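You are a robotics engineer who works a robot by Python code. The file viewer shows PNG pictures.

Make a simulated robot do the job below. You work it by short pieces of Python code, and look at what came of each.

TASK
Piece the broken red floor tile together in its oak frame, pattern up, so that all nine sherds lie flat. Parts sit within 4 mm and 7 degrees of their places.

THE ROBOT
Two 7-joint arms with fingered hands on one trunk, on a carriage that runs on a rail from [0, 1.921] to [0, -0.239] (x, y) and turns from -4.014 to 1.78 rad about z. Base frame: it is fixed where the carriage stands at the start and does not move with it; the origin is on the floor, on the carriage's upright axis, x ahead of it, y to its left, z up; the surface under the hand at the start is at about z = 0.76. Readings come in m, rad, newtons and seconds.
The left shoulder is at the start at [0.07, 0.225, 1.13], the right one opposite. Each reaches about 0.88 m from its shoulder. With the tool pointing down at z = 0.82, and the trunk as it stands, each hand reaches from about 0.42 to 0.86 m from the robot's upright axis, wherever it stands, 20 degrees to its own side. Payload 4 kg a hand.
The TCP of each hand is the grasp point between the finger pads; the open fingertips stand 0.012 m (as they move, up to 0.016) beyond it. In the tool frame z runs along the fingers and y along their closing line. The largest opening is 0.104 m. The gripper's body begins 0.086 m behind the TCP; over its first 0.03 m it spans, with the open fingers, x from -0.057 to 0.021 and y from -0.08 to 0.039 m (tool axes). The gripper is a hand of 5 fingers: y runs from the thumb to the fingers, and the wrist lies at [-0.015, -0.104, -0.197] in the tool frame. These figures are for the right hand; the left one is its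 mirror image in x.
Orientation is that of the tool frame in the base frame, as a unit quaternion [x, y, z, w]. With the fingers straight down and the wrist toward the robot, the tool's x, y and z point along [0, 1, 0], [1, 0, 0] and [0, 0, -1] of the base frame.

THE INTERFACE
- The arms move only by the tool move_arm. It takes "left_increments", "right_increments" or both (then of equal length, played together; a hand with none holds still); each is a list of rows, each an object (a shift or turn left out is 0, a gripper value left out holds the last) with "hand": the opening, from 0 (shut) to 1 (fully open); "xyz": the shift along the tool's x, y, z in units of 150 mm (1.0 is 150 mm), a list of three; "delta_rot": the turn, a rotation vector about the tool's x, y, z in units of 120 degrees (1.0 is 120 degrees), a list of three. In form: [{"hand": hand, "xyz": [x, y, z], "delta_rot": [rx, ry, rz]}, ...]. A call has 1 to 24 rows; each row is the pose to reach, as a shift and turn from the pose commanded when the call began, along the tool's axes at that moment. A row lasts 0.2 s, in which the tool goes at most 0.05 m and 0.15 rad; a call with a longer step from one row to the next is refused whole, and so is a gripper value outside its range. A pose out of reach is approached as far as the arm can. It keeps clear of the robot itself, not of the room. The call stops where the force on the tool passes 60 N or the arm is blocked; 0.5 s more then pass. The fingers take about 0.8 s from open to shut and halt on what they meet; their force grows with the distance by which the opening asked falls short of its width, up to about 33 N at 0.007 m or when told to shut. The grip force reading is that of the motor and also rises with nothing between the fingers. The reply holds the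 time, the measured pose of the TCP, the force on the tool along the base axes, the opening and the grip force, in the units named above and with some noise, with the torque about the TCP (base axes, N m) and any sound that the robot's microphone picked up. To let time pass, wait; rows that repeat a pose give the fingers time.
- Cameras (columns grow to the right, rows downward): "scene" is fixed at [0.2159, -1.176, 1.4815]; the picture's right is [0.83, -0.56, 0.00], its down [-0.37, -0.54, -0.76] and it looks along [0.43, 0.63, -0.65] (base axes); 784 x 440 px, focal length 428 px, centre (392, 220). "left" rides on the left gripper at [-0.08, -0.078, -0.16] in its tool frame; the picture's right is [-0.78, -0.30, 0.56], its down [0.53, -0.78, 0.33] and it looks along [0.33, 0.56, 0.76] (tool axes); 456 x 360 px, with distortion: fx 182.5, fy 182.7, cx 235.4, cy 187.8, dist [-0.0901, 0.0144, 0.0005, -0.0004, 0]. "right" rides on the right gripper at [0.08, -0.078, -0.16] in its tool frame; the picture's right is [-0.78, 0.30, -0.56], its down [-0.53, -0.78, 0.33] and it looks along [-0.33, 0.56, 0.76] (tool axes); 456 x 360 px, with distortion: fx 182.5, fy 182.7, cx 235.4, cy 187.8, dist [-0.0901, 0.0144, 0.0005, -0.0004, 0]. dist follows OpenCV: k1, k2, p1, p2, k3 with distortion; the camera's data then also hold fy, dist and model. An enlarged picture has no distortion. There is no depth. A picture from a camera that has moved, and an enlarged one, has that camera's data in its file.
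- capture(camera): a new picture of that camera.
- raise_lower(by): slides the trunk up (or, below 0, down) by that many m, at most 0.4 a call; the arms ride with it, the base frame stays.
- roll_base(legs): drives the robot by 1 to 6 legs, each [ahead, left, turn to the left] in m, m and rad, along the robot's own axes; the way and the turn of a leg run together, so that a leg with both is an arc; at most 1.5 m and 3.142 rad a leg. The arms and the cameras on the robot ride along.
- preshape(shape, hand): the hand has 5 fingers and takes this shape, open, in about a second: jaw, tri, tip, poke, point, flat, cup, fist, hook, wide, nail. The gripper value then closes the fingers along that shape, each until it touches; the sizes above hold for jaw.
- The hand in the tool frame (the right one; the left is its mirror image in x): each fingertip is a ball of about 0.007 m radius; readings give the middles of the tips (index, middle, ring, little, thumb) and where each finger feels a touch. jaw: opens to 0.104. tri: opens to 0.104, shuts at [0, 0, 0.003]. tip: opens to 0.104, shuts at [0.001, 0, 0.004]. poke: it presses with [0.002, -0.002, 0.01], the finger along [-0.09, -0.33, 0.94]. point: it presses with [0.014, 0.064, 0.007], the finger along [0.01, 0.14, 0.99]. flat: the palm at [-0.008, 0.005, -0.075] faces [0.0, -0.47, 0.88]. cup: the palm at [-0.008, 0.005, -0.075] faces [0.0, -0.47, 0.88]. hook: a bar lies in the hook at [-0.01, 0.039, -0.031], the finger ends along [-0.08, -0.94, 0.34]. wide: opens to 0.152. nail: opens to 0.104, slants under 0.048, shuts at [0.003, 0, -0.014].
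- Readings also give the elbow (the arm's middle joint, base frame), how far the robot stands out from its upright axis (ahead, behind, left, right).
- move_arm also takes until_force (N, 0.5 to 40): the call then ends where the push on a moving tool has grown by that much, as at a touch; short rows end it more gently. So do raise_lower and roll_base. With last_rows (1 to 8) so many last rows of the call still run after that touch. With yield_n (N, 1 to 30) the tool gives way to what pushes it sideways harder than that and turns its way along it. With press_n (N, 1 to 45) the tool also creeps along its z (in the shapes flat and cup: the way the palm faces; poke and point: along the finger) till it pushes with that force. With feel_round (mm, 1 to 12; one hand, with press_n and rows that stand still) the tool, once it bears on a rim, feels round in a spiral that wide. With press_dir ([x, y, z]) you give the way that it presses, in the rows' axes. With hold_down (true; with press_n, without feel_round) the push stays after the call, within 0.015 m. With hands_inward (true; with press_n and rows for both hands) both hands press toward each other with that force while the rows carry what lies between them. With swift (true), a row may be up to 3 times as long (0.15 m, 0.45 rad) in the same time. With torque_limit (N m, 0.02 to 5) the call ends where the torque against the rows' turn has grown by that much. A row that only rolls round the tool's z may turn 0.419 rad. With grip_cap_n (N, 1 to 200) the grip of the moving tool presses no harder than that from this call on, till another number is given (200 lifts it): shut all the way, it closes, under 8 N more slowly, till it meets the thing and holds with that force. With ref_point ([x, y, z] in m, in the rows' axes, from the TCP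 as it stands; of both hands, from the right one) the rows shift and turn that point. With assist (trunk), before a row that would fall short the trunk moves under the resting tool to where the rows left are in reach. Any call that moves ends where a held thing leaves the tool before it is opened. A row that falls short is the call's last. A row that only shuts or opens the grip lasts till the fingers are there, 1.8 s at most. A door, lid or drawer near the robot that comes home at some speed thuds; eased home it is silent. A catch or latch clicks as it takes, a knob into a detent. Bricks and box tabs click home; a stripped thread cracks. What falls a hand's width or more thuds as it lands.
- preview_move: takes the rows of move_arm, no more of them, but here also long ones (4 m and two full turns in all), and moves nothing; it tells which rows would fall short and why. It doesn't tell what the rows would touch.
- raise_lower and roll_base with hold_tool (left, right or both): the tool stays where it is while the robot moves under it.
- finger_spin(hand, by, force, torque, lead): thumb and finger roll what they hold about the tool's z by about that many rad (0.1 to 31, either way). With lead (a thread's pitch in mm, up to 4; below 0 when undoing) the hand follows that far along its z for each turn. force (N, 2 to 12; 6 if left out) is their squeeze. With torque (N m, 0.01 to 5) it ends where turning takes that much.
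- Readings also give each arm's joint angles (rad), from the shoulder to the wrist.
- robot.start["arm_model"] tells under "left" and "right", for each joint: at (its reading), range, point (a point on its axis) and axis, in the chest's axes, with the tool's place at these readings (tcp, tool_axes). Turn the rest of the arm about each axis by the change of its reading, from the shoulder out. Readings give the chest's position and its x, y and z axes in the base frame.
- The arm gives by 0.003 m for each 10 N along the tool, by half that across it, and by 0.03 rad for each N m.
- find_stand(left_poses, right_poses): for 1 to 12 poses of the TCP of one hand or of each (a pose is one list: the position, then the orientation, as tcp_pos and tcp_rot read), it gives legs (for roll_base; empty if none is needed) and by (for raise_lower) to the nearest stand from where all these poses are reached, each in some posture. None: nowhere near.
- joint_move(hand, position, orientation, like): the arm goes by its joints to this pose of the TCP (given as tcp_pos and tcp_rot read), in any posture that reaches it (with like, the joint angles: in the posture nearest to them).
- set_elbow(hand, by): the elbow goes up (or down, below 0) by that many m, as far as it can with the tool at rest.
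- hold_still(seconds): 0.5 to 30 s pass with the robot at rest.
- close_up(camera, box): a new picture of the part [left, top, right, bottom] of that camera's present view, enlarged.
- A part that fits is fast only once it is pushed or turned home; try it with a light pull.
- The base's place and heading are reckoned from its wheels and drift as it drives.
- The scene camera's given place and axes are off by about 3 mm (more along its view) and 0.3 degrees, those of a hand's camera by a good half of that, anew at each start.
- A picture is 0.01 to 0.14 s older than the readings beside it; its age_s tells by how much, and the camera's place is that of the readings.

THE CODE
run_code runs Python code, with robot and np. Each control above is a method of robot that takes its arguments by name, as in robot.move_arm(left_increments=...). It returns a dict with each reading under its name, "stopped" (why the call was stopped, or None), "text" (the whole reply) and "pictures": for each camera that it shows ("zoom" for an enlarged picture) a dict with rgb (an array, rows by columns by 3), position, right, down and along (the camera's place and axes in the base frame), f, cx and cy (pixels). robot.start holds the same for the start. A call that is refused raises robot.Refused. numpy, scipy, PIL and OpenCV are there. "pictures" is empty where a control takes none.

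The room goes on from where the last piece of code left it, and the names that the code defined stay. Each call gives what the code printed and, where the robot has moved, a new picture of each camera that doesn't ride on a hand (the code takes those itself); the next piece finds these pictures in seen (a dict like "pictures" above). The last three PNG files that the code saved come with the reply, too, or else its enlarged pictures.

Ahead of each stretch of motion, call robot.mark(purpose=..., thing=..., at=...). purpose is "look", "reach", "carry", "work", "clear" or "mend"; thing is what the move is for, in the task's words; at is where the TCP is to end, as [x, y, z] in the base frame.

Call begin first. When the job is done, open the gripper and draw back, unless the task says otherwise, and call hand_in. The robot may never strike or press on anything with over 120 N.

Request:
begin()

```text
The code runs in /workdir/runs/start0.
clock: 0.0
left_tcp_pos: [0.6186, -0.088, 1.0951]
left_tcp_rot: [0.707, 0.707, 0.001, 0.0]
left_contact_force: [1.5, 0.2, 0.2]
left_wrist_torque: [-0.03, 0.03, -0.02]
left_gripper_width: 0.1037
left_grasp_force: 0.0
left_shape: jaw
left_fingertips: [[-0.006, 0.0575, 0.0032], [0.0112, 0.059, 0.0034], [0.0281, 0.0603, 0.0], [0.0435, 0.0568, -0.0195], [-0.0006, -0.059, 0.0023]]
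left_joint angles: [1.852, 0.037, -1.466, 1.248, -1.944, 1.538, -1.943]
left_elbow: [0.399, 0.219, 1.2273]
right_tcp_pos: [0.3676, -0.5048, 1.0469]
right_tcp_rot: [0.707, 0.708, 0.001, 0.0]
right_contact_force: [0.3, 0.0, 0.5]
right_wrist_torque: [0.0, 0.0, 0.01]
right_gripper_width: 0.1038
right_grasp_force: 0.1
right_shape: jaw
right_fingertips: [[0.0064, 0.0577, 0.0027], [-0.0114, 0.0592, 0.0044], [-0.0284, 0.0584, -0.0005], [-0.0431, 0.0572, -0.0184], [-0.0001, -0.0585, 0.0018]]
right_joint angles: [0.801, 2.206, -0.801, 2.073, 1.984, -0.812, 0.019]
right_elbow: [-0.0569, -0.5076, 1.2722]
trunk travel left (down, up): [-0.625, 0.315]
robot x, y, heading: [-0.0013, 0.0006, 0.004]
stands out: [0.695, 0.228, 2.141, 0.583]
chest position: [-0.0006, -0.0003, 1.1297]
chest axes: [[1.0, 0.0, 0.0], [0.0, 1.0, 0.0], [0.0, 0.0, 1.0]]
at 0 s; pictures: scene
```

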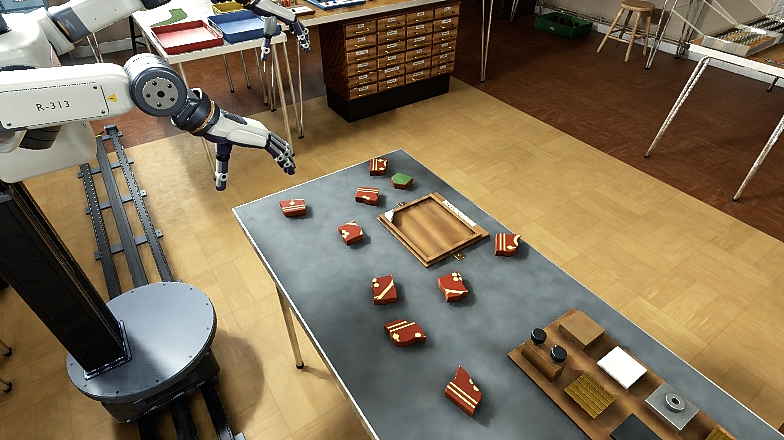

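```python
from PIL import Image
import json
print(robot.start.keys())
for k,v in robot.start.items():
    if k not in ('pictures','text'): print(k, v)
p=robot.start['pictures']['scene']
print({k:v for k,v in p.items() if k!='rgb'})
r=robot.close_up(camera='scene',box=[260,130,540,290])
z=r['pictures']['zoom']
print({k:v for k,v in z.items() if k!='rgb'}, z['rgb'].shape)
Image.fromarray(z['rgb']).save('z1.png')
r=robot.close_up(camera='scene',box=[330,250,560,430])
z=r['pictures']['zoom']
print({k:v for k,v in z.items() if k!='rgb'}, z['rgb'].shape)
Image.fromarray(z['rgb']).save('z2.png')
```

```text
dict_keys(['stopped', 'text', 'clock', 'left_tcp_pos', 'left_tcp_rot', 'left_contact_force', 'left_wrist_torque', 'left_gripper_width', 'left_grasp_force', 'left_shape', 'left_fingertips', 'left_joint angles', 'left_elbow', 'right_tcp_pos', 'right_tcp_rot', 'right_contact_force', 'right_wrist_torque', 'right_gripper_width', 'right_grasp_force', 'right_shape', 'right_fingertips', 'right_joint angles', 'right_elbow', 'trunk travel left (down, up)', 'robot x, y, heading', 'stands out', 'chest position', 'chest axes', 'pictures', 'arm_model'])
stopped None
clock 0.0
left_tcp_pos [0.6186, -0.088, 1.0951]
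left_tcp_rot [0.707, 0.707, 0.001, 0.0]
left_contact_force [1.5, 0.2, 0.2]
left_wrist_torque [-0.03, 0.03, -0.02]
left_gripper_width 0.1037
left_grasp_force 0.0
left_shape jaw
left_fingertips [[-0.006, 0.0575, 0.0032], [0.0112, 0.059, 0.0034], [0.0281, 0.0603, 0.0], [0.0435, 0.0568, -0.0195], [-0.0006, -0.059, 0.0023]]
left_joint angles [1.852, 0.037, -1.466, 1.248, -1.944, 1.538, -1.943]
left_elbow [0.399, 0.219, 1.2273]
right_tcp_pos [0.3676, -0.5048, 1.0469]
right_tcp_rot [0.707, 0.708, 0.001, 0.0]
right_contact_force [0.3, 0.0, 0.5]
right_wrist_torque [0.0, 0.0, 0.01]
right_gripper_width 0.1038
right_grasp_force 0.1
right_shape jaw
right_fingertips [[0.0064, 0.0577, 0.0027], [-0.0114, 0.0592, 0.0044], [-0.0284, 0.0584, -0.0005], [-0.0431, 0.0572, -0.0184], [-0.0001, -0.0585, 0.0018]]
right_joint angles [0.801, 2.206, -0.801, 2.073, 1.984, -0.812, 0.019]
right_elbow [-0.0569, -0.5076, 1.2722]
trunk travel left (down, up) [-0.625, 0.315]
robot x, y, heading [-0.0013, 0.0006, 0.004]
stands out [0.695, 0.228, 2.141, 0.583]
chest position [-0.0006, -0.0003, 1.1297]
chest axes [[1.0, 0.0, 0.0], [0.0, 1.0, 0.0], [0.0, 0.0, 1.0]]
arm_model {'left': {'at': [1.8511, 0.0363, -1.4666, 1.24721, -1.94517, 1.53729, -1.94325], 'range': [[-1.15192, 2.96706], [-0.40143, 2.56563], [-2.56563, 2.56563], [0.03491, 2.51327], [-2.86234, 2.86234], [-2.00713, 2.00713], [-3.00197, 3.00197]], 'point': [[0.07, 0.155, 0.0], [0.07, 0.225, 0.0], [0.1679, 0.2287, 0.0282], [0.3966, 0.2174, 0.0962], [0.4466, 0.1291, 0.1205], [0.5142, -0.0734, 0.1623], [0.5473, -0.0734, 0.1184]], 'axis': [[0.0, -1.0, 0.0], [-0.2768, 0.0, 0.9609], [-0.9603, -0.0362, -0.2766], [0.2789, -0.104, -0.9547], [-0.3109, 0.9308, -0.1922], [0.7437, 0.3641, 0.5606], [-0.6019, -0.0001, 0.7986]], 'slides': [False, False, False, False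, False, False, False], 'tcp': [0.6187, -0.0884, -0.035], 'tool_axes': [[-0.0003, 1.0, -0.0001], [1.0, 0.0003, 0.0001], [0.0001, -0.0001, -1.0]]}, 'right': {'at': [0.80111, 2.2054, -0.80146, 2.07328, 1.98426, -0.8114, 0.0185], 'range': [[-1.15192, 2.96706], [-0.40143, 2.56563], [-2.56563, 2.56563], [0.03491, 2.51327], [-2.86234, 2.86234], [-2.00713, 2.00713], [-3.00197, 3.00197]], 'point': [[0.07, -0.155, 0.0], [0.07, -0.225, 0.0], [0.0265, -0.3072, 0.0421], [-0.0568, -0.5073, 0.1422], [0.0461, -0.5241, 0.1387], [0.2623, -0.5209, 0.114], [0.2954, -0.5208, 0.0701]], 'axis': [[0.0, -1.0, 0.0], [-0.6959, 0.0, -0.7182], [-0.4258, -0.8053, 0.4126], [0.0975, 0.4125, 0.9057], [0.9934, 0.0145, -0.1136], [0.0158, -0.9998, 0.01], [0.6017, 0.0015, -0.7987]], 'slides': [False, False, False, False, False, False, False], 'tcp': [0.3667, -0.5056, -0.0832], 'tool_axes': [[-0.001, 1.0, 0.0011], [1.0, 0.001, -0.0001], [-0.0001, 0.0011, -1.0]]}}
{'position': array([ 0.2159, -1.176 ,  1.4815]), 'right': array([ 0.8263, -0.5632,  0.    ]), 'down': array([-0.3651, -0.5357, -0.7614]), 'along': array([ 0.4288,  0.6291, -0.6483]), 'f': 428.4, 'cx': 392.0, 'cy': 220.0, 'age_s': 0.064}
{'position': array([ 0.2159, -1.176 ,  1.4815]), 'right': array([ 0.8263, -0.5632,  0.    ]), 'down': array([-0.3651, -0.5357, -0.7614]), 'along': array([ 0.4288,  0.6291, -0.6483]), 'f': 1178.0, 'cx': 370.0, 'cy': 247.5, 'age_s': 0.064} (440, 784, 3)
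{'position': array([ 0.2159, -1.176 ,  1.4815]), 'right': array([ 0.8263, -0.5632,  0.    ]), 'down': array([-0.3651, -0.5357, -0.7614]), 'along': array([ 0.4288,  0.6291, -0.6483]), 'f': 1047.1, 'cx': 262.4, 'cy': -73.3, 'age_s': 0.064} (440, 784, 3)
at 0 s; pictures: z1.png, z2.png
```

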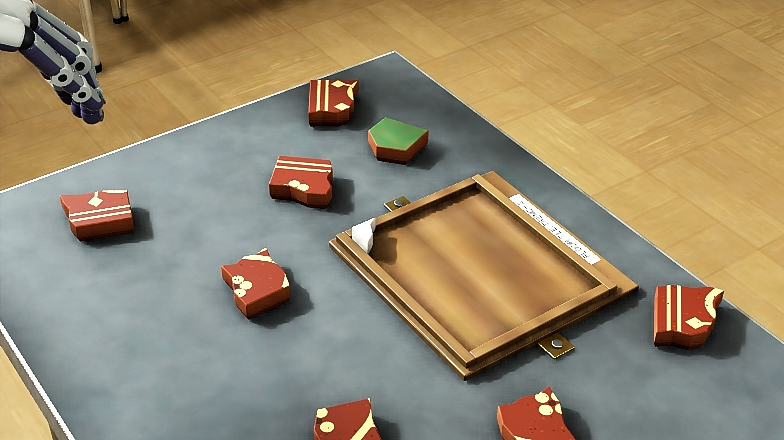

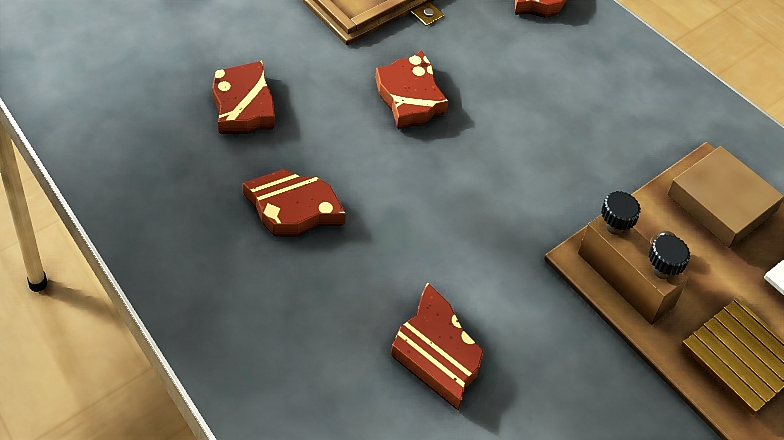

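```python
import cv2
def cu(cam,box):
    r=robot.close_up(camera=cam,box=[int(b) for b in box]); return r['pictures']['zoom']
cent={'A':(378,167),'B':(367,195),'C':(293,207),'D':(350,232),'E':(507,243),'F':(384,289),'G':(453,287),'H':(405,333),'I':(463,390)}
Z={}
for k,(u,v) in cent.items():
    Z[k]=cu('scene',[u-65,v-36,u+65,v+37])
    print(k,Z[k]['f'],Z[k]['cx'],Z[k]['cy'],Z[k]['rgb'].shape)
Z['fr']=cu('scene',[360,188,508,271])
Image.fromarray(Z['fr']['rgb']).resize((1568,880),Image.LANCZOS).save('fr.png')
Z['w']=cu('scene',[335,180,465,253])
Image.fromarray(Z['w']['rgb']).resize((1568,880),Image.LANCZOS).save('w.png')
rows=[]
ks=list(cent)
for i in range(3):
    rows.append(np.hstack([Z[k]['rgb'][:,172:612] for k in ks[3*i:3*i+3]]))
Image.fromarray(np.vstack(rows)).save('all.png')
```

```text
A 2581.9 476.4 536.4 (440, 784, 3)
B 2581.9 542.7 367.7 (440, 784, 3)
C 2581.9 988.7 295.3 (440, 784, 3)
D 2581.9 645.2 144.7 (440, 784, 3)
E 2581.9 -301.2 78.4 (440, 784, 3)
F 2581.9 440.2 -198.9 (440, 784, 3)
G 2581.9 24.3 -186.8 (440, 784, 3)
H 2581.9 313.6 -464.1 (440, 784, 3)
I 2581.9 -35.9 -807.7 (440, 784, 3)
at 0 s; pictures: fr.png, w.png, all.png
```

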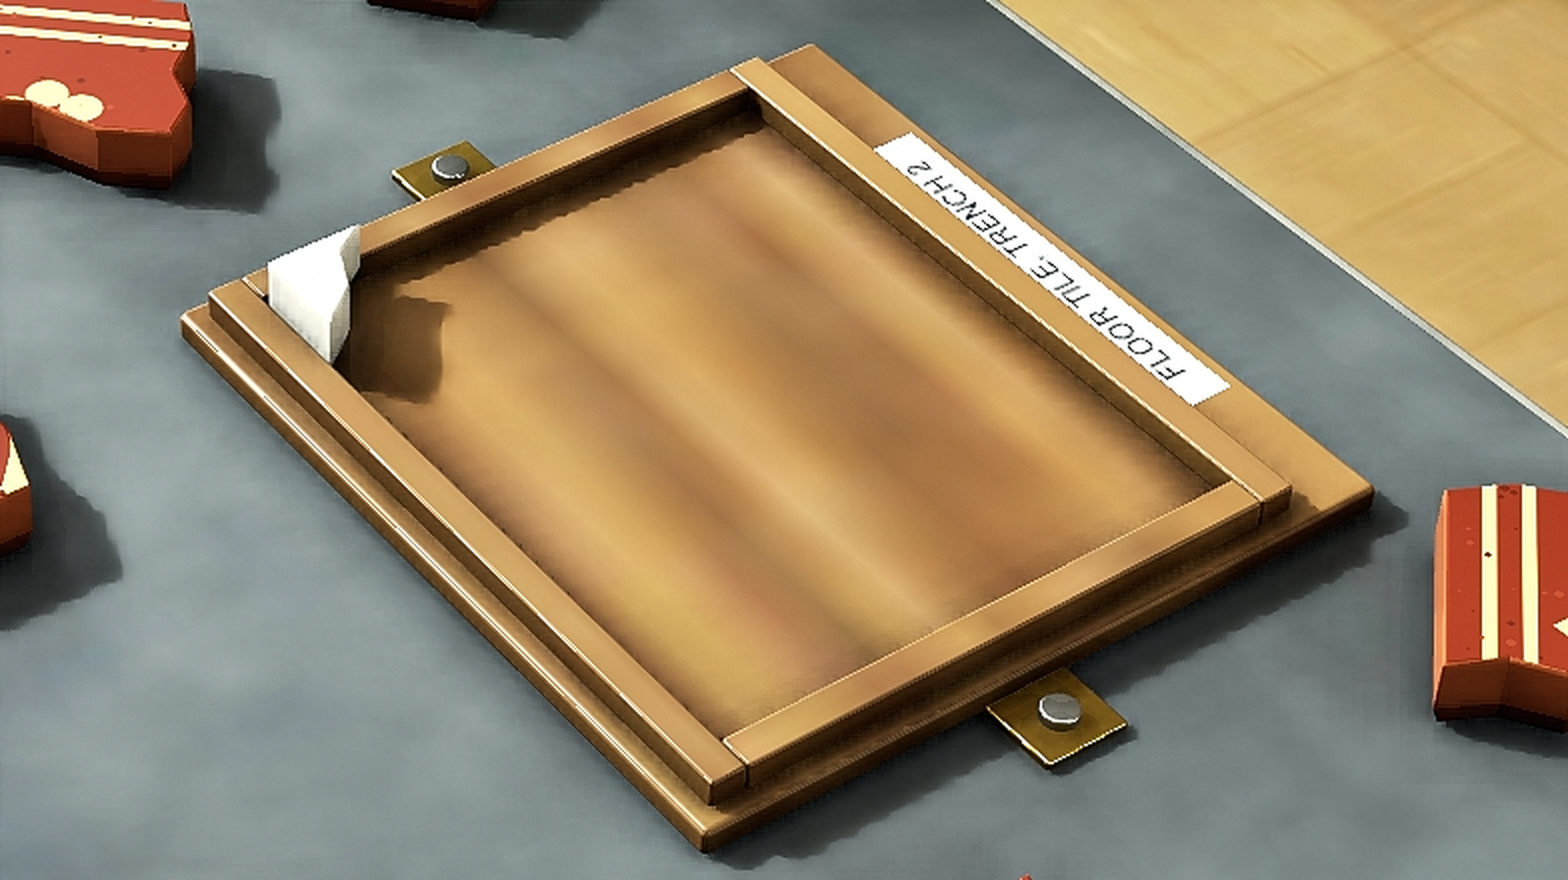

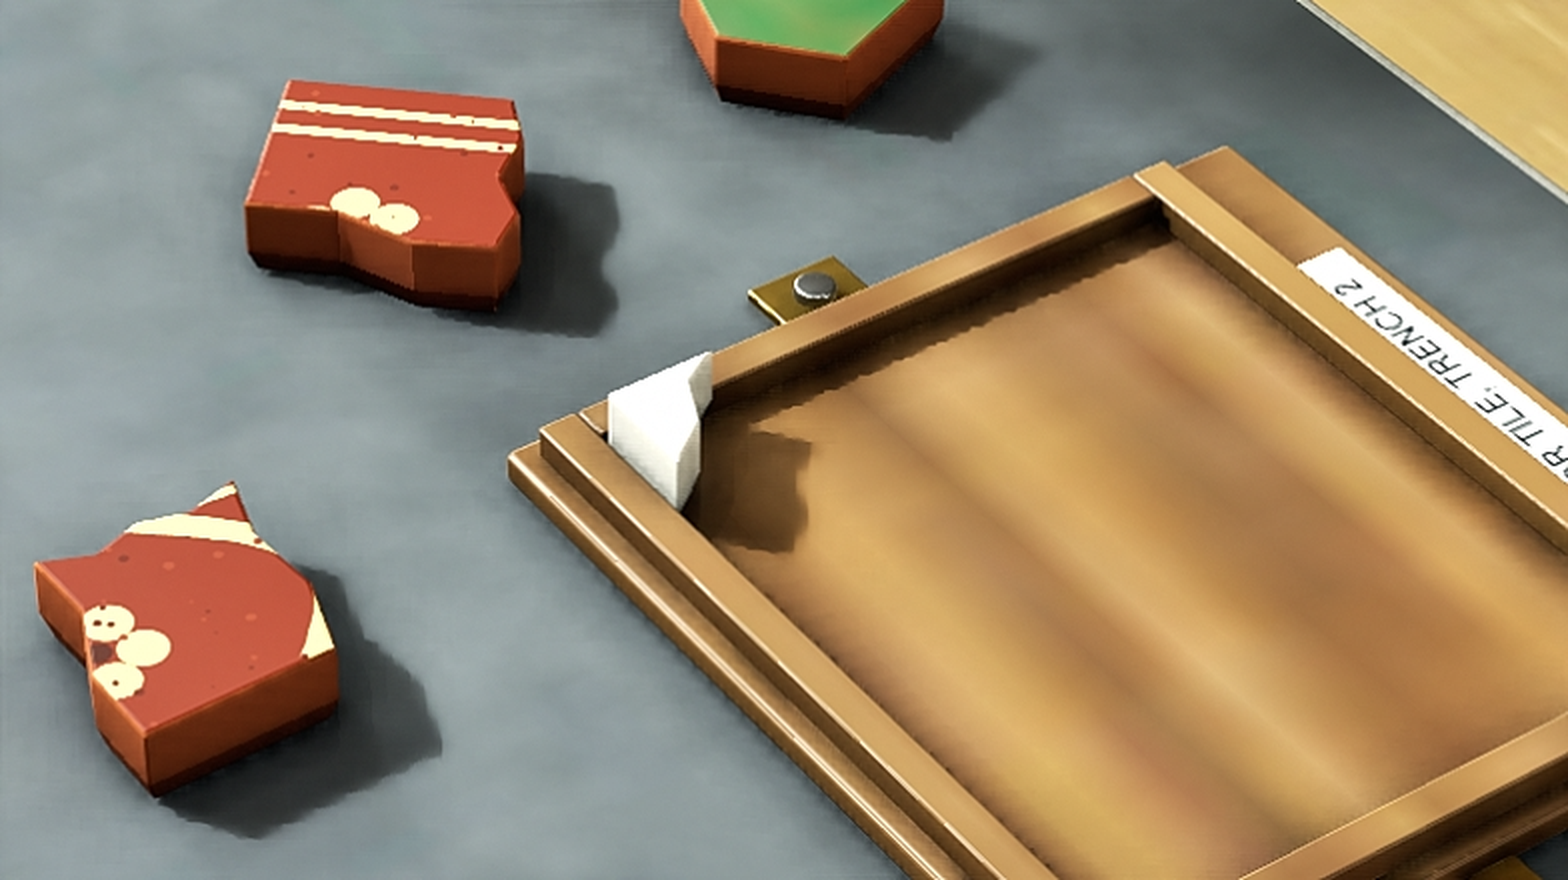

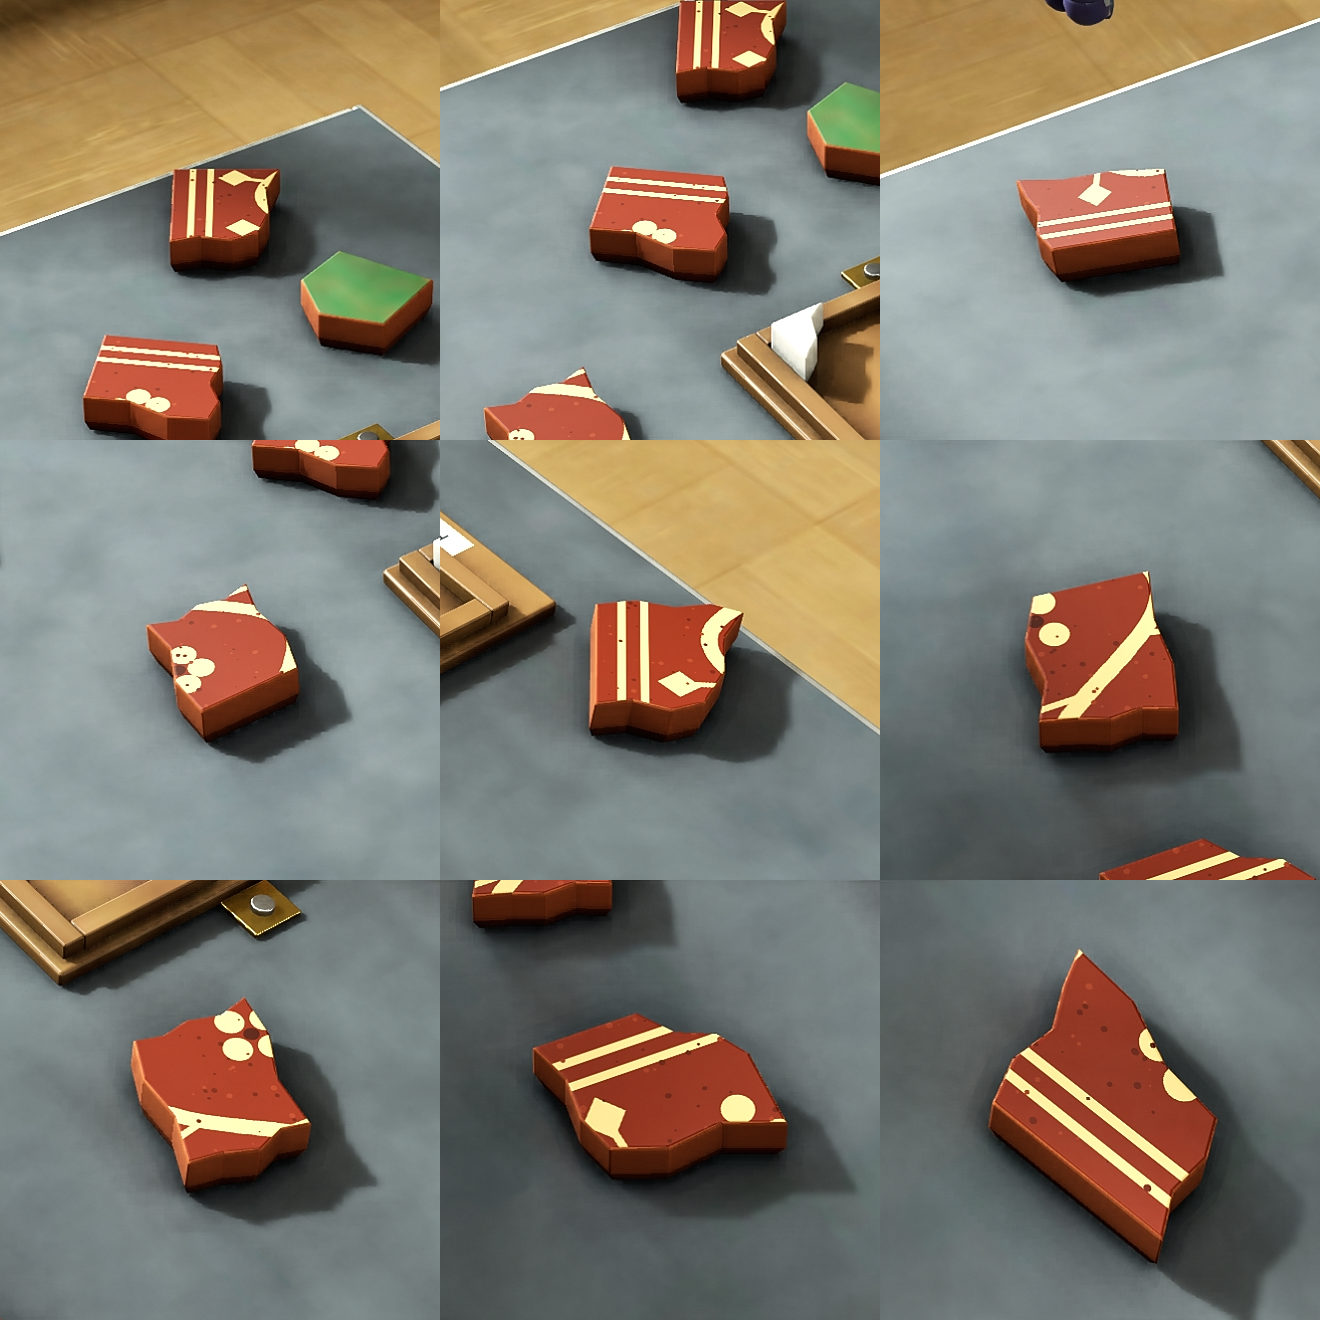

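```python
L0=robot.capture(camera='left')['pictures']['left']
R0=robot.capture(camera='right')['pictures']['right']
print({k:v for k,v in L0.items() if k!='rgb'})
print({k:v for k,v in R0.items() if k!='rgb'})
Image.fromarray(np.hstack([L0['rgb'],R0['rgb']])).resize((1824,720),Image.LANCZOS).save('h.png')
def proj(p,P):
    P=np.asarray(P,float); d=P-np.array(p['position'])
    x=d@np.array(p['right']); y=d@np.array(p['down']); z=d@np.array(p['along'])
    x=x/z;y=y/z
    if 'dist' in p and p['dist'] is not None:
        k1,k2,p1,p2,k3=p['dist']; r2=x*x+y*y; f=1+k1*r2+k2*r2**2+k3*r2**3
        x,y=x*f+2*p1*x*y+p2*(r2+2*x*x), y*f+p1*(r2+2*y*y)+2*p2*x*y
    return np.stack([p['f']*x+p['cx'],p.get('fy',p['f'])*y+p['cy']],-1)
def ray(p,uv):
    uv=np.asarray(uv,float)
    x=(uv[...,0]-p['cx'])/p['f']; y=(uv[...,1]-p['cy'])/p.get('fy',p['f'])
    return x[...,None]*np.array(p['right'])+y[...,None]*np.array(p['down'])+np.array(p['along'])
def back(p,uv,z):
    d=ray(p,uv); o=np.array(p['position'])
    t=(z-o[2])/d[...,2]
    return o+t[...,None]*d
def rect(p,c,z,half,res=0.00025):
    # top view: image right = -y, image up = +x
    n=int(round(2*half/res)); a=(np.arange(n)+0.5)*res-half
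    X=c[0]-a[:,None]+0*a[None,:]; Y=c[1]-a[None,:]+0*a[:,None]
    uv=proj(p,np.stack([X,Y,np.full_like(X,z)],-1)).astype(np.float32)
    return cv2.remap(p['rgb'],uv[...,0]-0.5,uv[...,1]-0.5,cv2.INTER_CUBIC)
S0=robot.start['pictures']['scene']
for k,c in cent.items(): print(k, back(S0,c,0.775))
Image.fromarray(rect(S0,(0.6,-0.55),0.78,0.45,0.001)).save('top.png')
```

```text
{'position': array([ 0.5412, -0.1688,  1.2545]), 'right': array([-0.2948, -0.7771, -0.5561]), 'down': array([-0.7775,  0.5334, -0.3332]), 'along': array([ 0.5555,  0.3341, -0.7613]), 'f': 182.5, 'cx': 235.4, 'cy': 187.8, 'fy': 182.7, 'dist': array([-0.0901,  0.0144,  0.0005, -0.0004,  0.    ]), 'model': 'radial', 'age_s': 0.045}
{'position': array([ 0.289 , -0.4275,  1.2075]), 'right': array([ 0.2971, -0.7763,  0.556 ]), 'down': array([-0.7761, -0.5355, -0.3331]), 'along': array([ 0.5563, -0.3325, -0.7616]), 'f': 182.5, 'cx': 235.4, 'cy': 187.8, 'fy': 182.7, 'dist': array([-0.0901,  0.0144,  0.0005, -0.0004,  0.    ]), 'model': 'radial', 'age_s': 0.037}
A [ 0.78579657 -0.26590569  0.775     ]
B [ 0.6860901  -0.36495137  0.775     ]
C [ 0.49719984 -0.29963988  0.775     ]
D [ 0.57205083 -0.46983514  0.775     ]
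E [ 0.86277089 -0.71555749  0.775     ]
F [ 0.54083052 -0.66891251  0.775     ]
G [ 0.66643398 -0.74777599  0.775     ]
H [ 0.51340716 -0.78436166  0.775     ]
I [ 0.52874422 -0.93576825  0.775     ]
at 0 s; pictures: h.png, top.png
```

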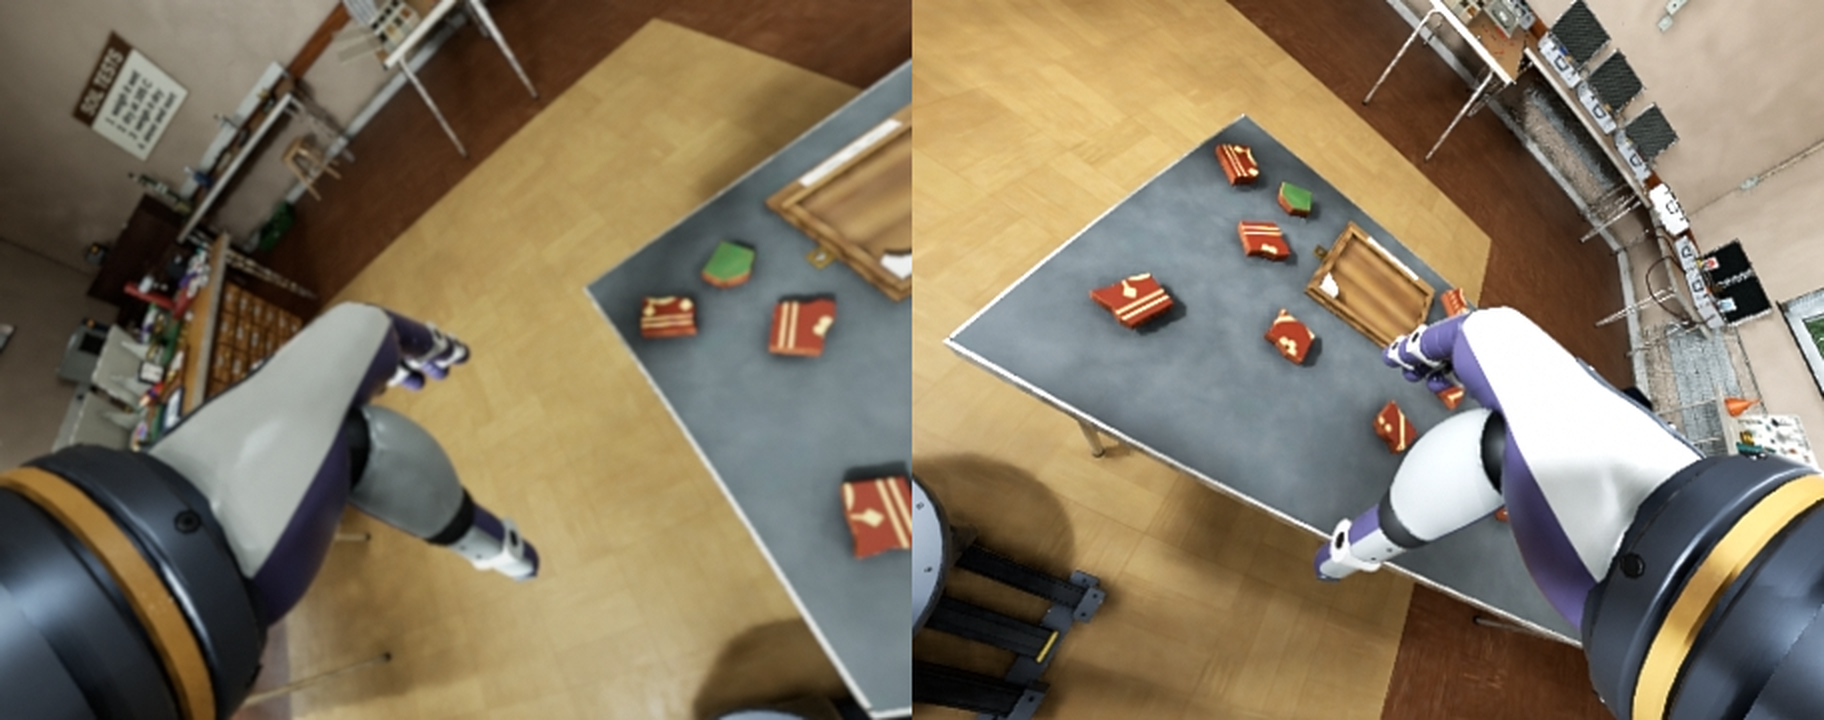

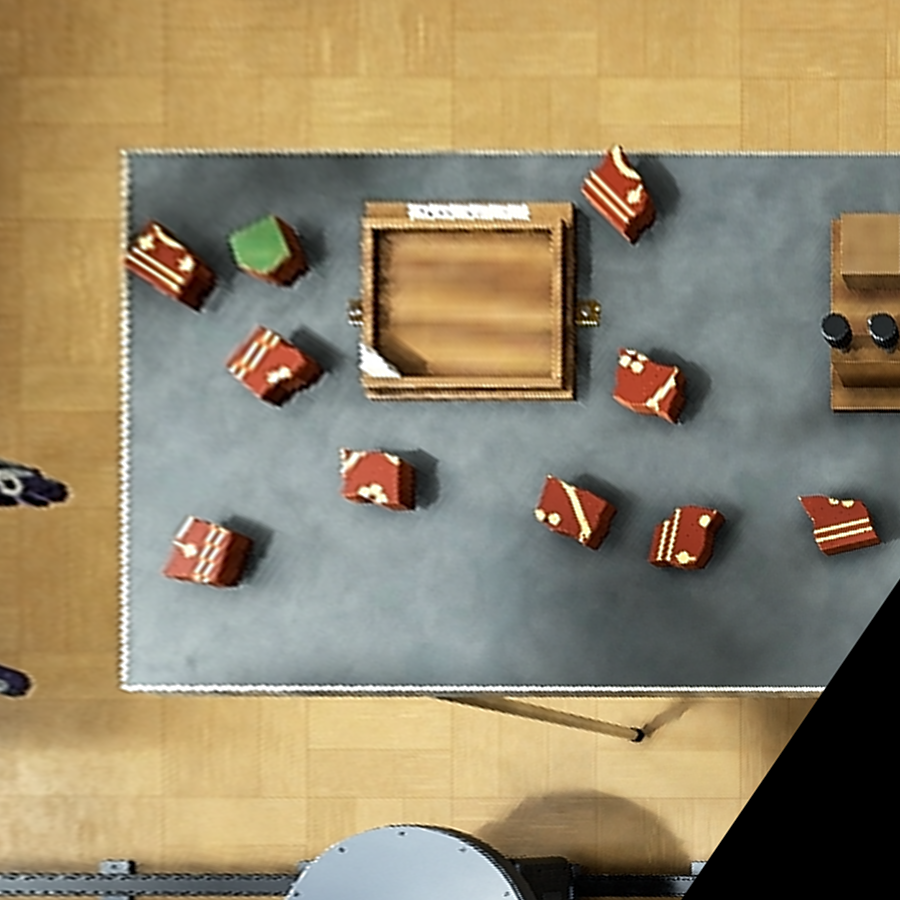

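```python
ZR={};ZL={}
P0={k:back(S0,c,0.778) for k,c in cent.items()}
for k in 'ABCDF':
    u,v=proj(R0,P0[k]); ZR[k]=cu('right',[u-38,v-30,u+38,v+30])
    print(k,{kk:v for kk,v in ZR[k].items() if kk!='rgb'},ZR[k]['rgb'].shape)
ZR['fr']=cu('right',[185,100,285,180])
for k in 'AB':
    u,v=proj(L0,P0[k]); ZL[k]=cu('left',[u-38,v-30,u+38,v+30])
ZL['fr']=cu('left',[366,70,456,160])
Image.fromarray(np.vstack([np.hstack([ZR[k]['rgb'] for k in 'ABC']),np.hstack([ZR[k]['rgb'] for k in ['D','F','fr']]),np.hstack([ZL[k]['rgb'] for k in ['A','B','fr']])])).save('hr.png')
```

```text
A {'position': array([ 0.289 , -0.4275,  1.2075]), 'right': array([ 0.2971, -0.7763,  0.556 ]), 'down': array([-0.7761, -0.5355, -0.3331]), 'along': array([ 0.5563, -0.3325, -0.7616]), 'f': 938.2, 'cx': 603.7, 'cy': 745.5, 'age_s': 0.037} (360, 456, 3)
B {'position': array([ 0.289 , -0.4275,  1.2075]), 'right': array([ 0.2971, -0.7763,  0.556 ]), 'down': array([-0.7761, -0.5355, -0.3331]), 'along': array([ 0.5563, -0.3325, -0.7616]), 'f': 1012.0, 'cx': 560.3, 'cy': 564.7, 'age_s': 0.037} (360, 456, 3)
C {'position': array([ 0.289 , -0.4275,  1.2075]), 'right': array([ 0.2971, -0.7763,  0.556 ]), 'down': array([-0.7761, -0.5355, -0.3331]), 'along': array([ 0.5563, -0.3325, -0.7616]), 'f': 948.6, 'cx': 886.4, 'cy': 386.1, 'age_s': 0.037} (360, 456, 3)
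D {'position': array([ 0.289 , -0.4275,  1.2075]), 'right': array([ 0.2971, -0.7763,  0.556 ]), 'down': array([-0.7761, -0.5355, -0.3331]), 'along': array([ 0.5563, -0.3325, -0.7616]), 'f': 1065.4, 'cx': 493.2, 'cy': 292.6, 'age_s': 0.037} (360, 456, 3)
F {'position': array([ 0.289 , -0.4275,  1.2075]), 'right': array([ 0.2971, -0.7763,  0.556 ]), 'down': array([-0.7761, -0.5355, -0.3331]), 'along': array([ 0.5563, -0.3325, -0.7616]), 'f': 1080.6, 'cx': 182.0, 'cy': 22.5, 'age_s': 0.037} (360, 456, 3)
at 0 s; pictures: hr.png
```

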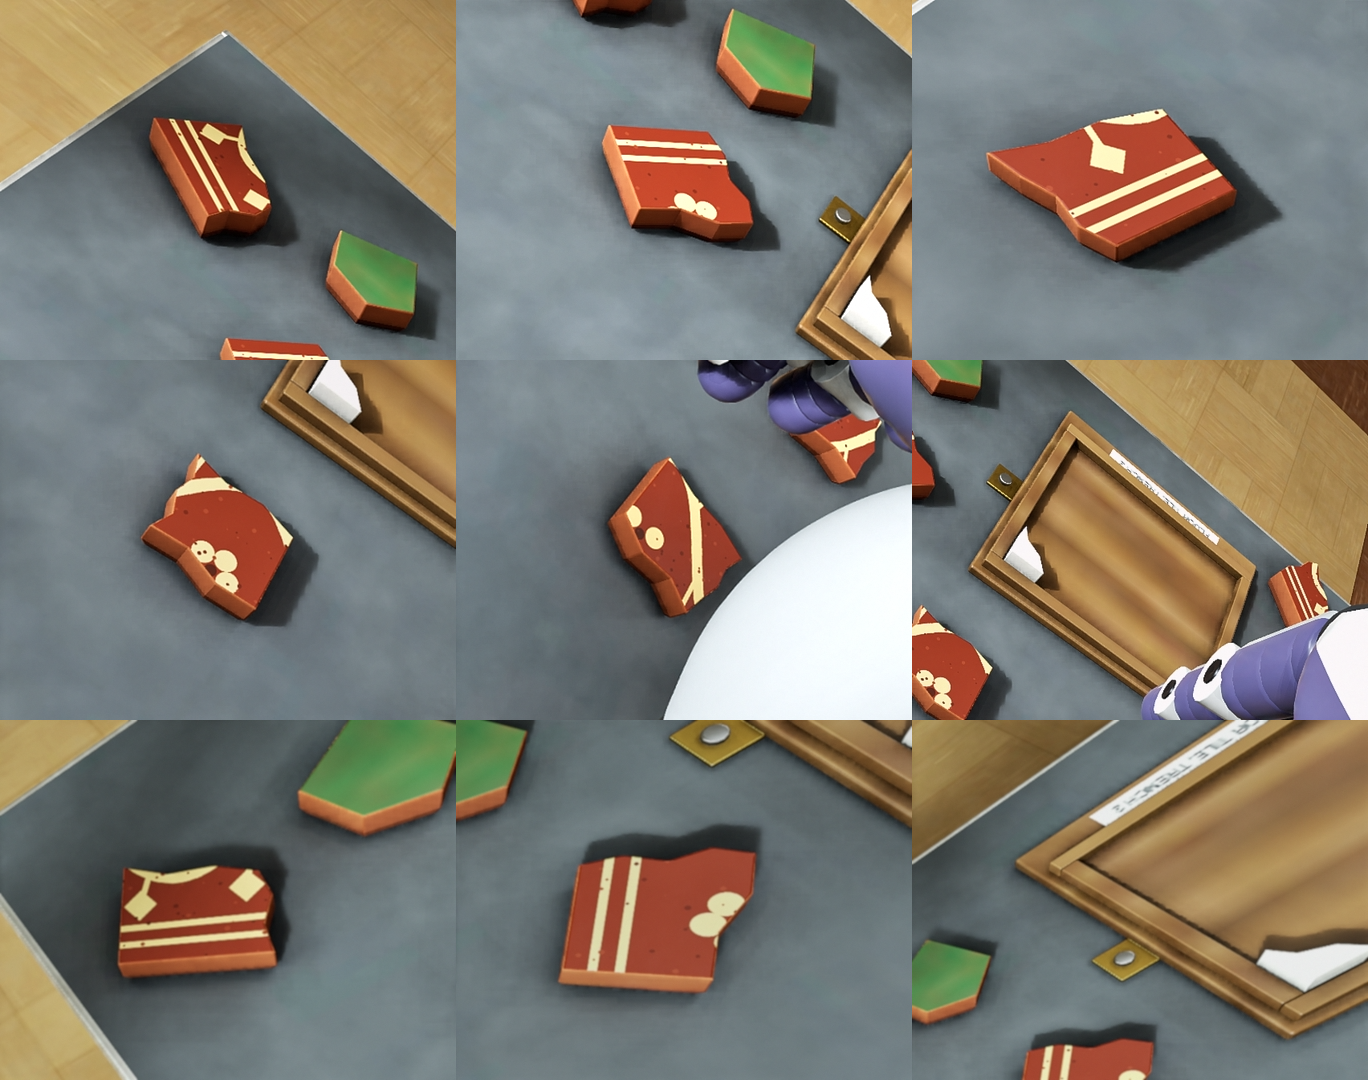

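```python
def grid(ims,n):
    ims=list(ims)
    while len(ims)%n: ims.append(np.zeros_like(ims[0]))
    return np.vstack([np.hstack(ims[i:i+n]) for i in range(0,len(ims),n)])
def lab(im,t):
    im=im.copy(); cv2.putText(im,t,(5,20),cv2.FONT_HERSHEY_SIMPLEX,0.7,(255,255,255),2); return im
zt=0.78
Image.fromarray(grid([lab(rect(Z[k],P0[k],zt,0.05,0.0002),k) for k in cent],3)).save('all.png')
ims=[lab(rect(Z[k],P0[k],zt,0.05,0.00025),k+' S') for k in 'ABCDF']+[lab(rect(ZR[k],P0[k],zt,0.05,0.00025),k+' R') for k in 'ABCDF']+[lab(rect(ZL[k],P0[k],zt,0.05,0.00025),k+' L') for k in 'AB']
Image.fromarray(grid(ims,5)).save('cmp.png')
```

```text
at 0 s; pictures: all.png, cmp.png
```

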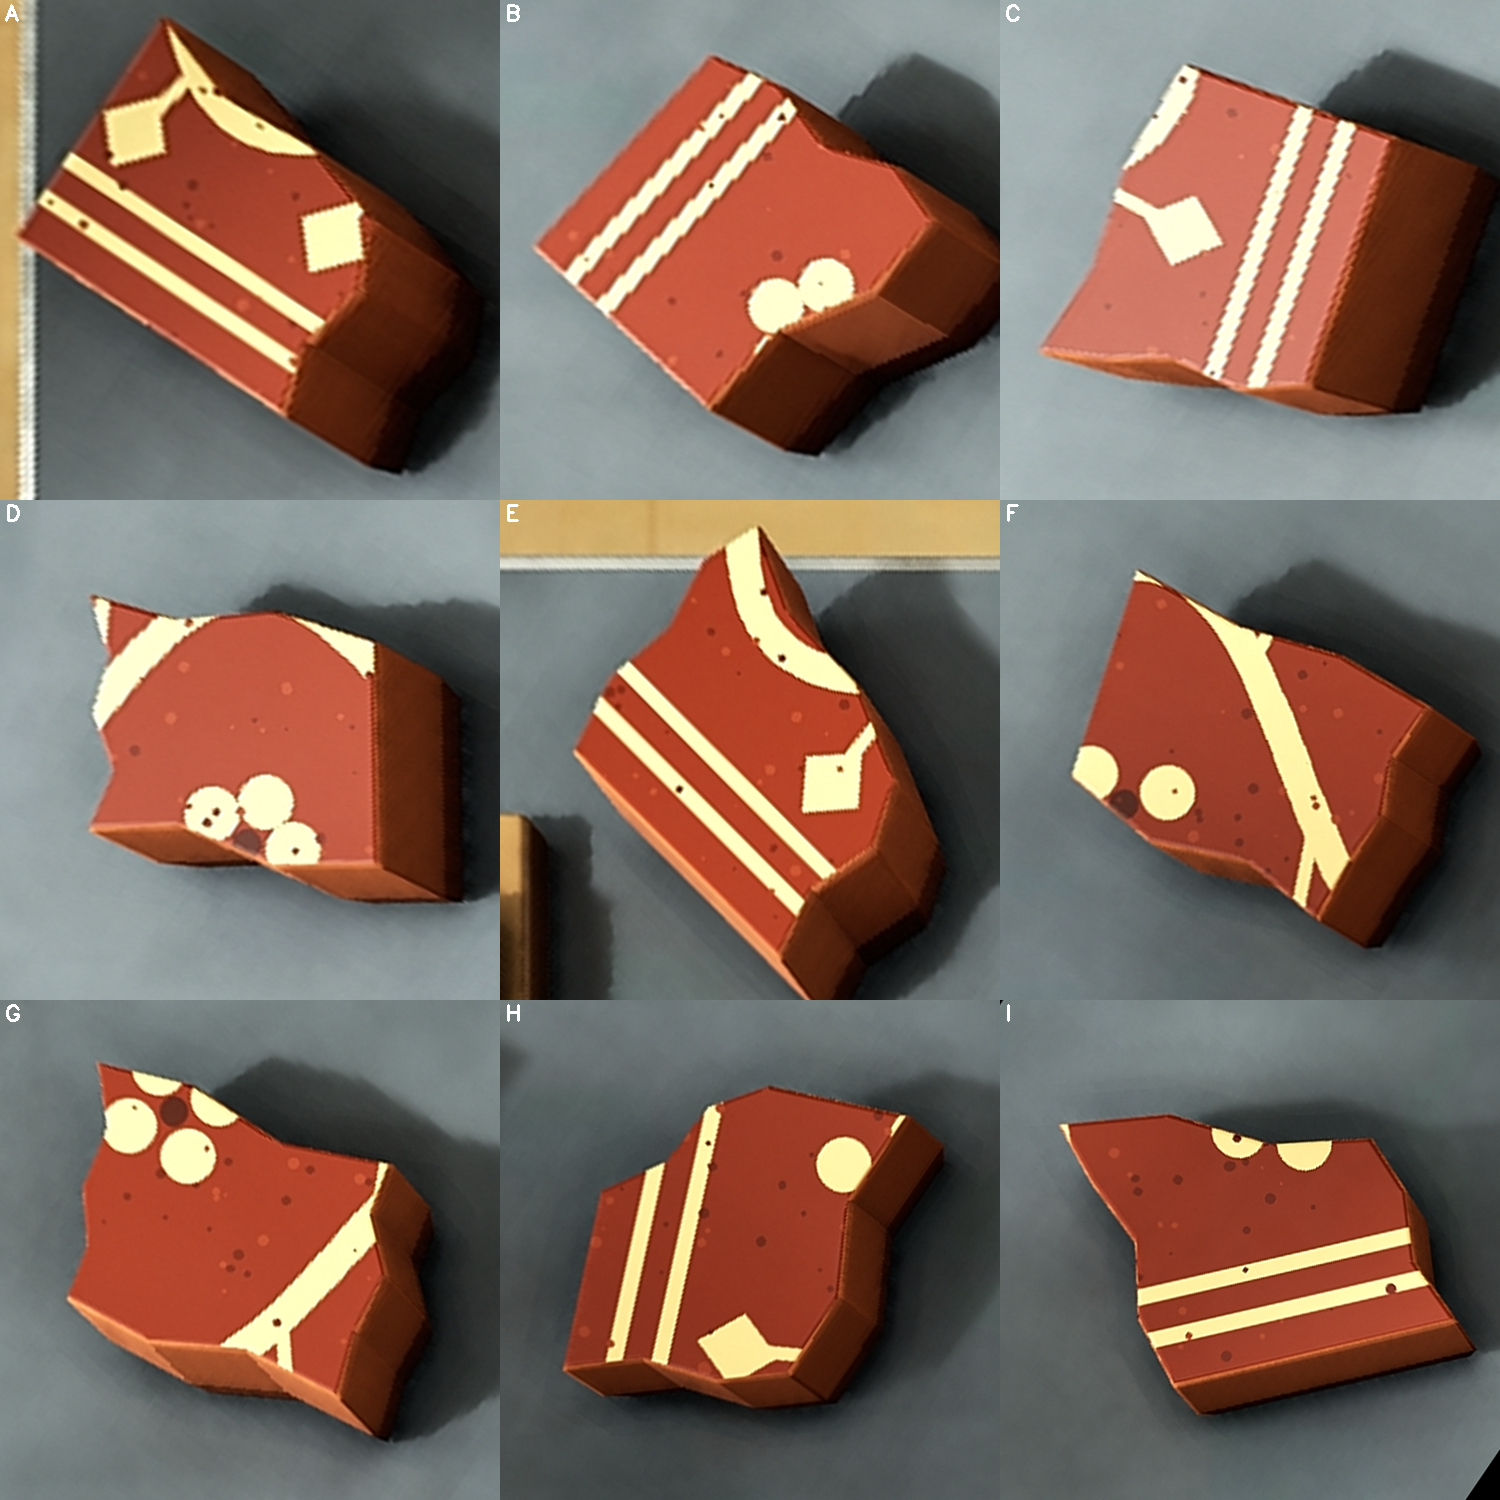

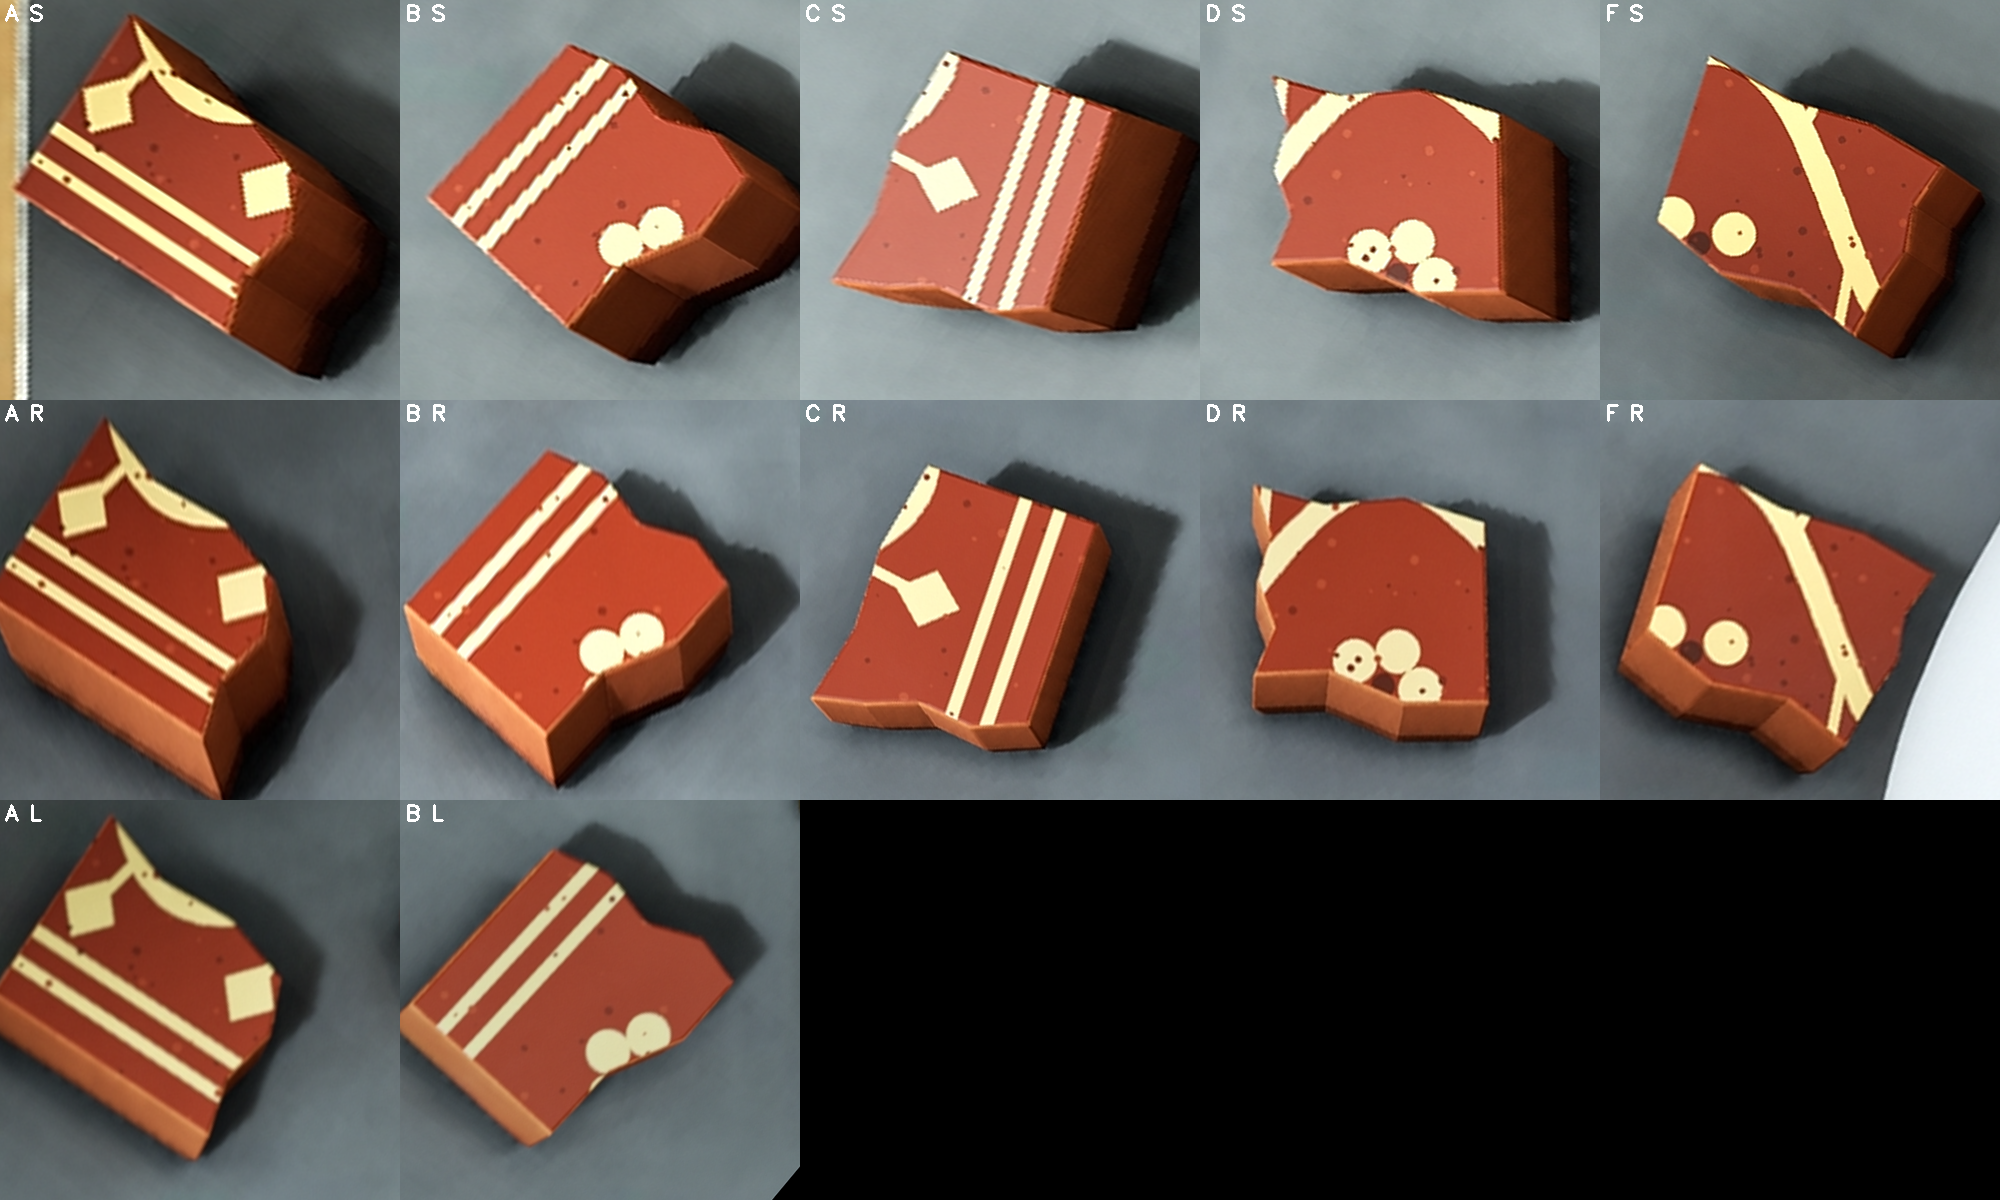

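```python
from scipy.optimize import least_squares
from scipy.spatial.transform import Rotation as Rot
def pix2w(c,px,half,res,z):
    px=np.asarray(px,float)
    return np.stack([c[0]+half-px[...,1]*res, c[1]+half-px[...,0]*res, np.full(px.shape[:-1],z)],-1)
def cream(im):
    im=im.astype(np.float32)
    g=im[...,1]
    m=(im[...,0]>im[...,2]+20)
    v=np.clip((g-110)/70,0,1)*m
    return cv2.GaussianBlur(v.astype(np.float32),(0,0),2)
obs=[]
def match(pa,pb,c,z,half=0.055,res=0.00025,init=(0,0)):
    a=cream(rect(pa,c,z,half,res)); b=cream(rect(pb,c,z,half,res))
    n=a.shape[0]
    mask=np.zeros((n,n),np.uint8); cv2.circle(mask,(n//2,n//2),int(0.043/res),1,-1)
    W=np.array([[1,0,init[0]],[0,1,init[1]]],np.float32)
    r=cv2.matchTemplate(cv2.copyMakeBorder(b,40,40,40,40,cv2.BORDER_CONSTANT),a*mask,cv2.TM_CCORR)
    _,_,_,ml=cv2.minMaxLoc(r); W[0,2]=ml[0]-40; W[1,2]=ml[1]-40
    cc,W=cv2.findTransformECC(a,b,W,cv2.MOTION_EUCLIDEAN,(3,200,1e-6),mask,1)
    return cc,W,n
for k in 'ABCDF':
    for nm,ZZ in (('R',ZR),('L',ZL)):
        if k in ZZ:
            cc,W,n=match(Z[k],ZZ[k],P0[k],zt)
            pa=np.array([n/2,n/2]); pb=W@np.array([n/2-.5,n/2-.5,1])+.5
            wa=pix2w(P0[k],pa,0.055,0.00025,zt); wb=pix2w(P0[k],pb,0.055,0.00025,zt)
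            print(k,nm,round(cc,3),np.round((wb-wa)*1000,2),np.degrees(np.arctan2(W[1,0],W[0,0])))
            obs.append((k,nm,wa,wb))
```

```text
A R 0.991 [-1.    6.21  0.  ] -0.09515933
A L 0.994 [-0.79  4.44  0.  ] -0.043128632
B R 0.909 [-2.09  5.43  0.  ] -0.49313578
B L 0.972 [-1.81  3.62  0.  ] -0.34506777
C R 0.931 [-3.51  4.61  0.  ] -0.3895813
D R 0.98 [-2.35  3.95  0.  ] -0.9376866
F R 0.997 [-2.02  1.97  0.  ] -0.23965542
at 0 s; pictures: none, as the robot has not moved
```

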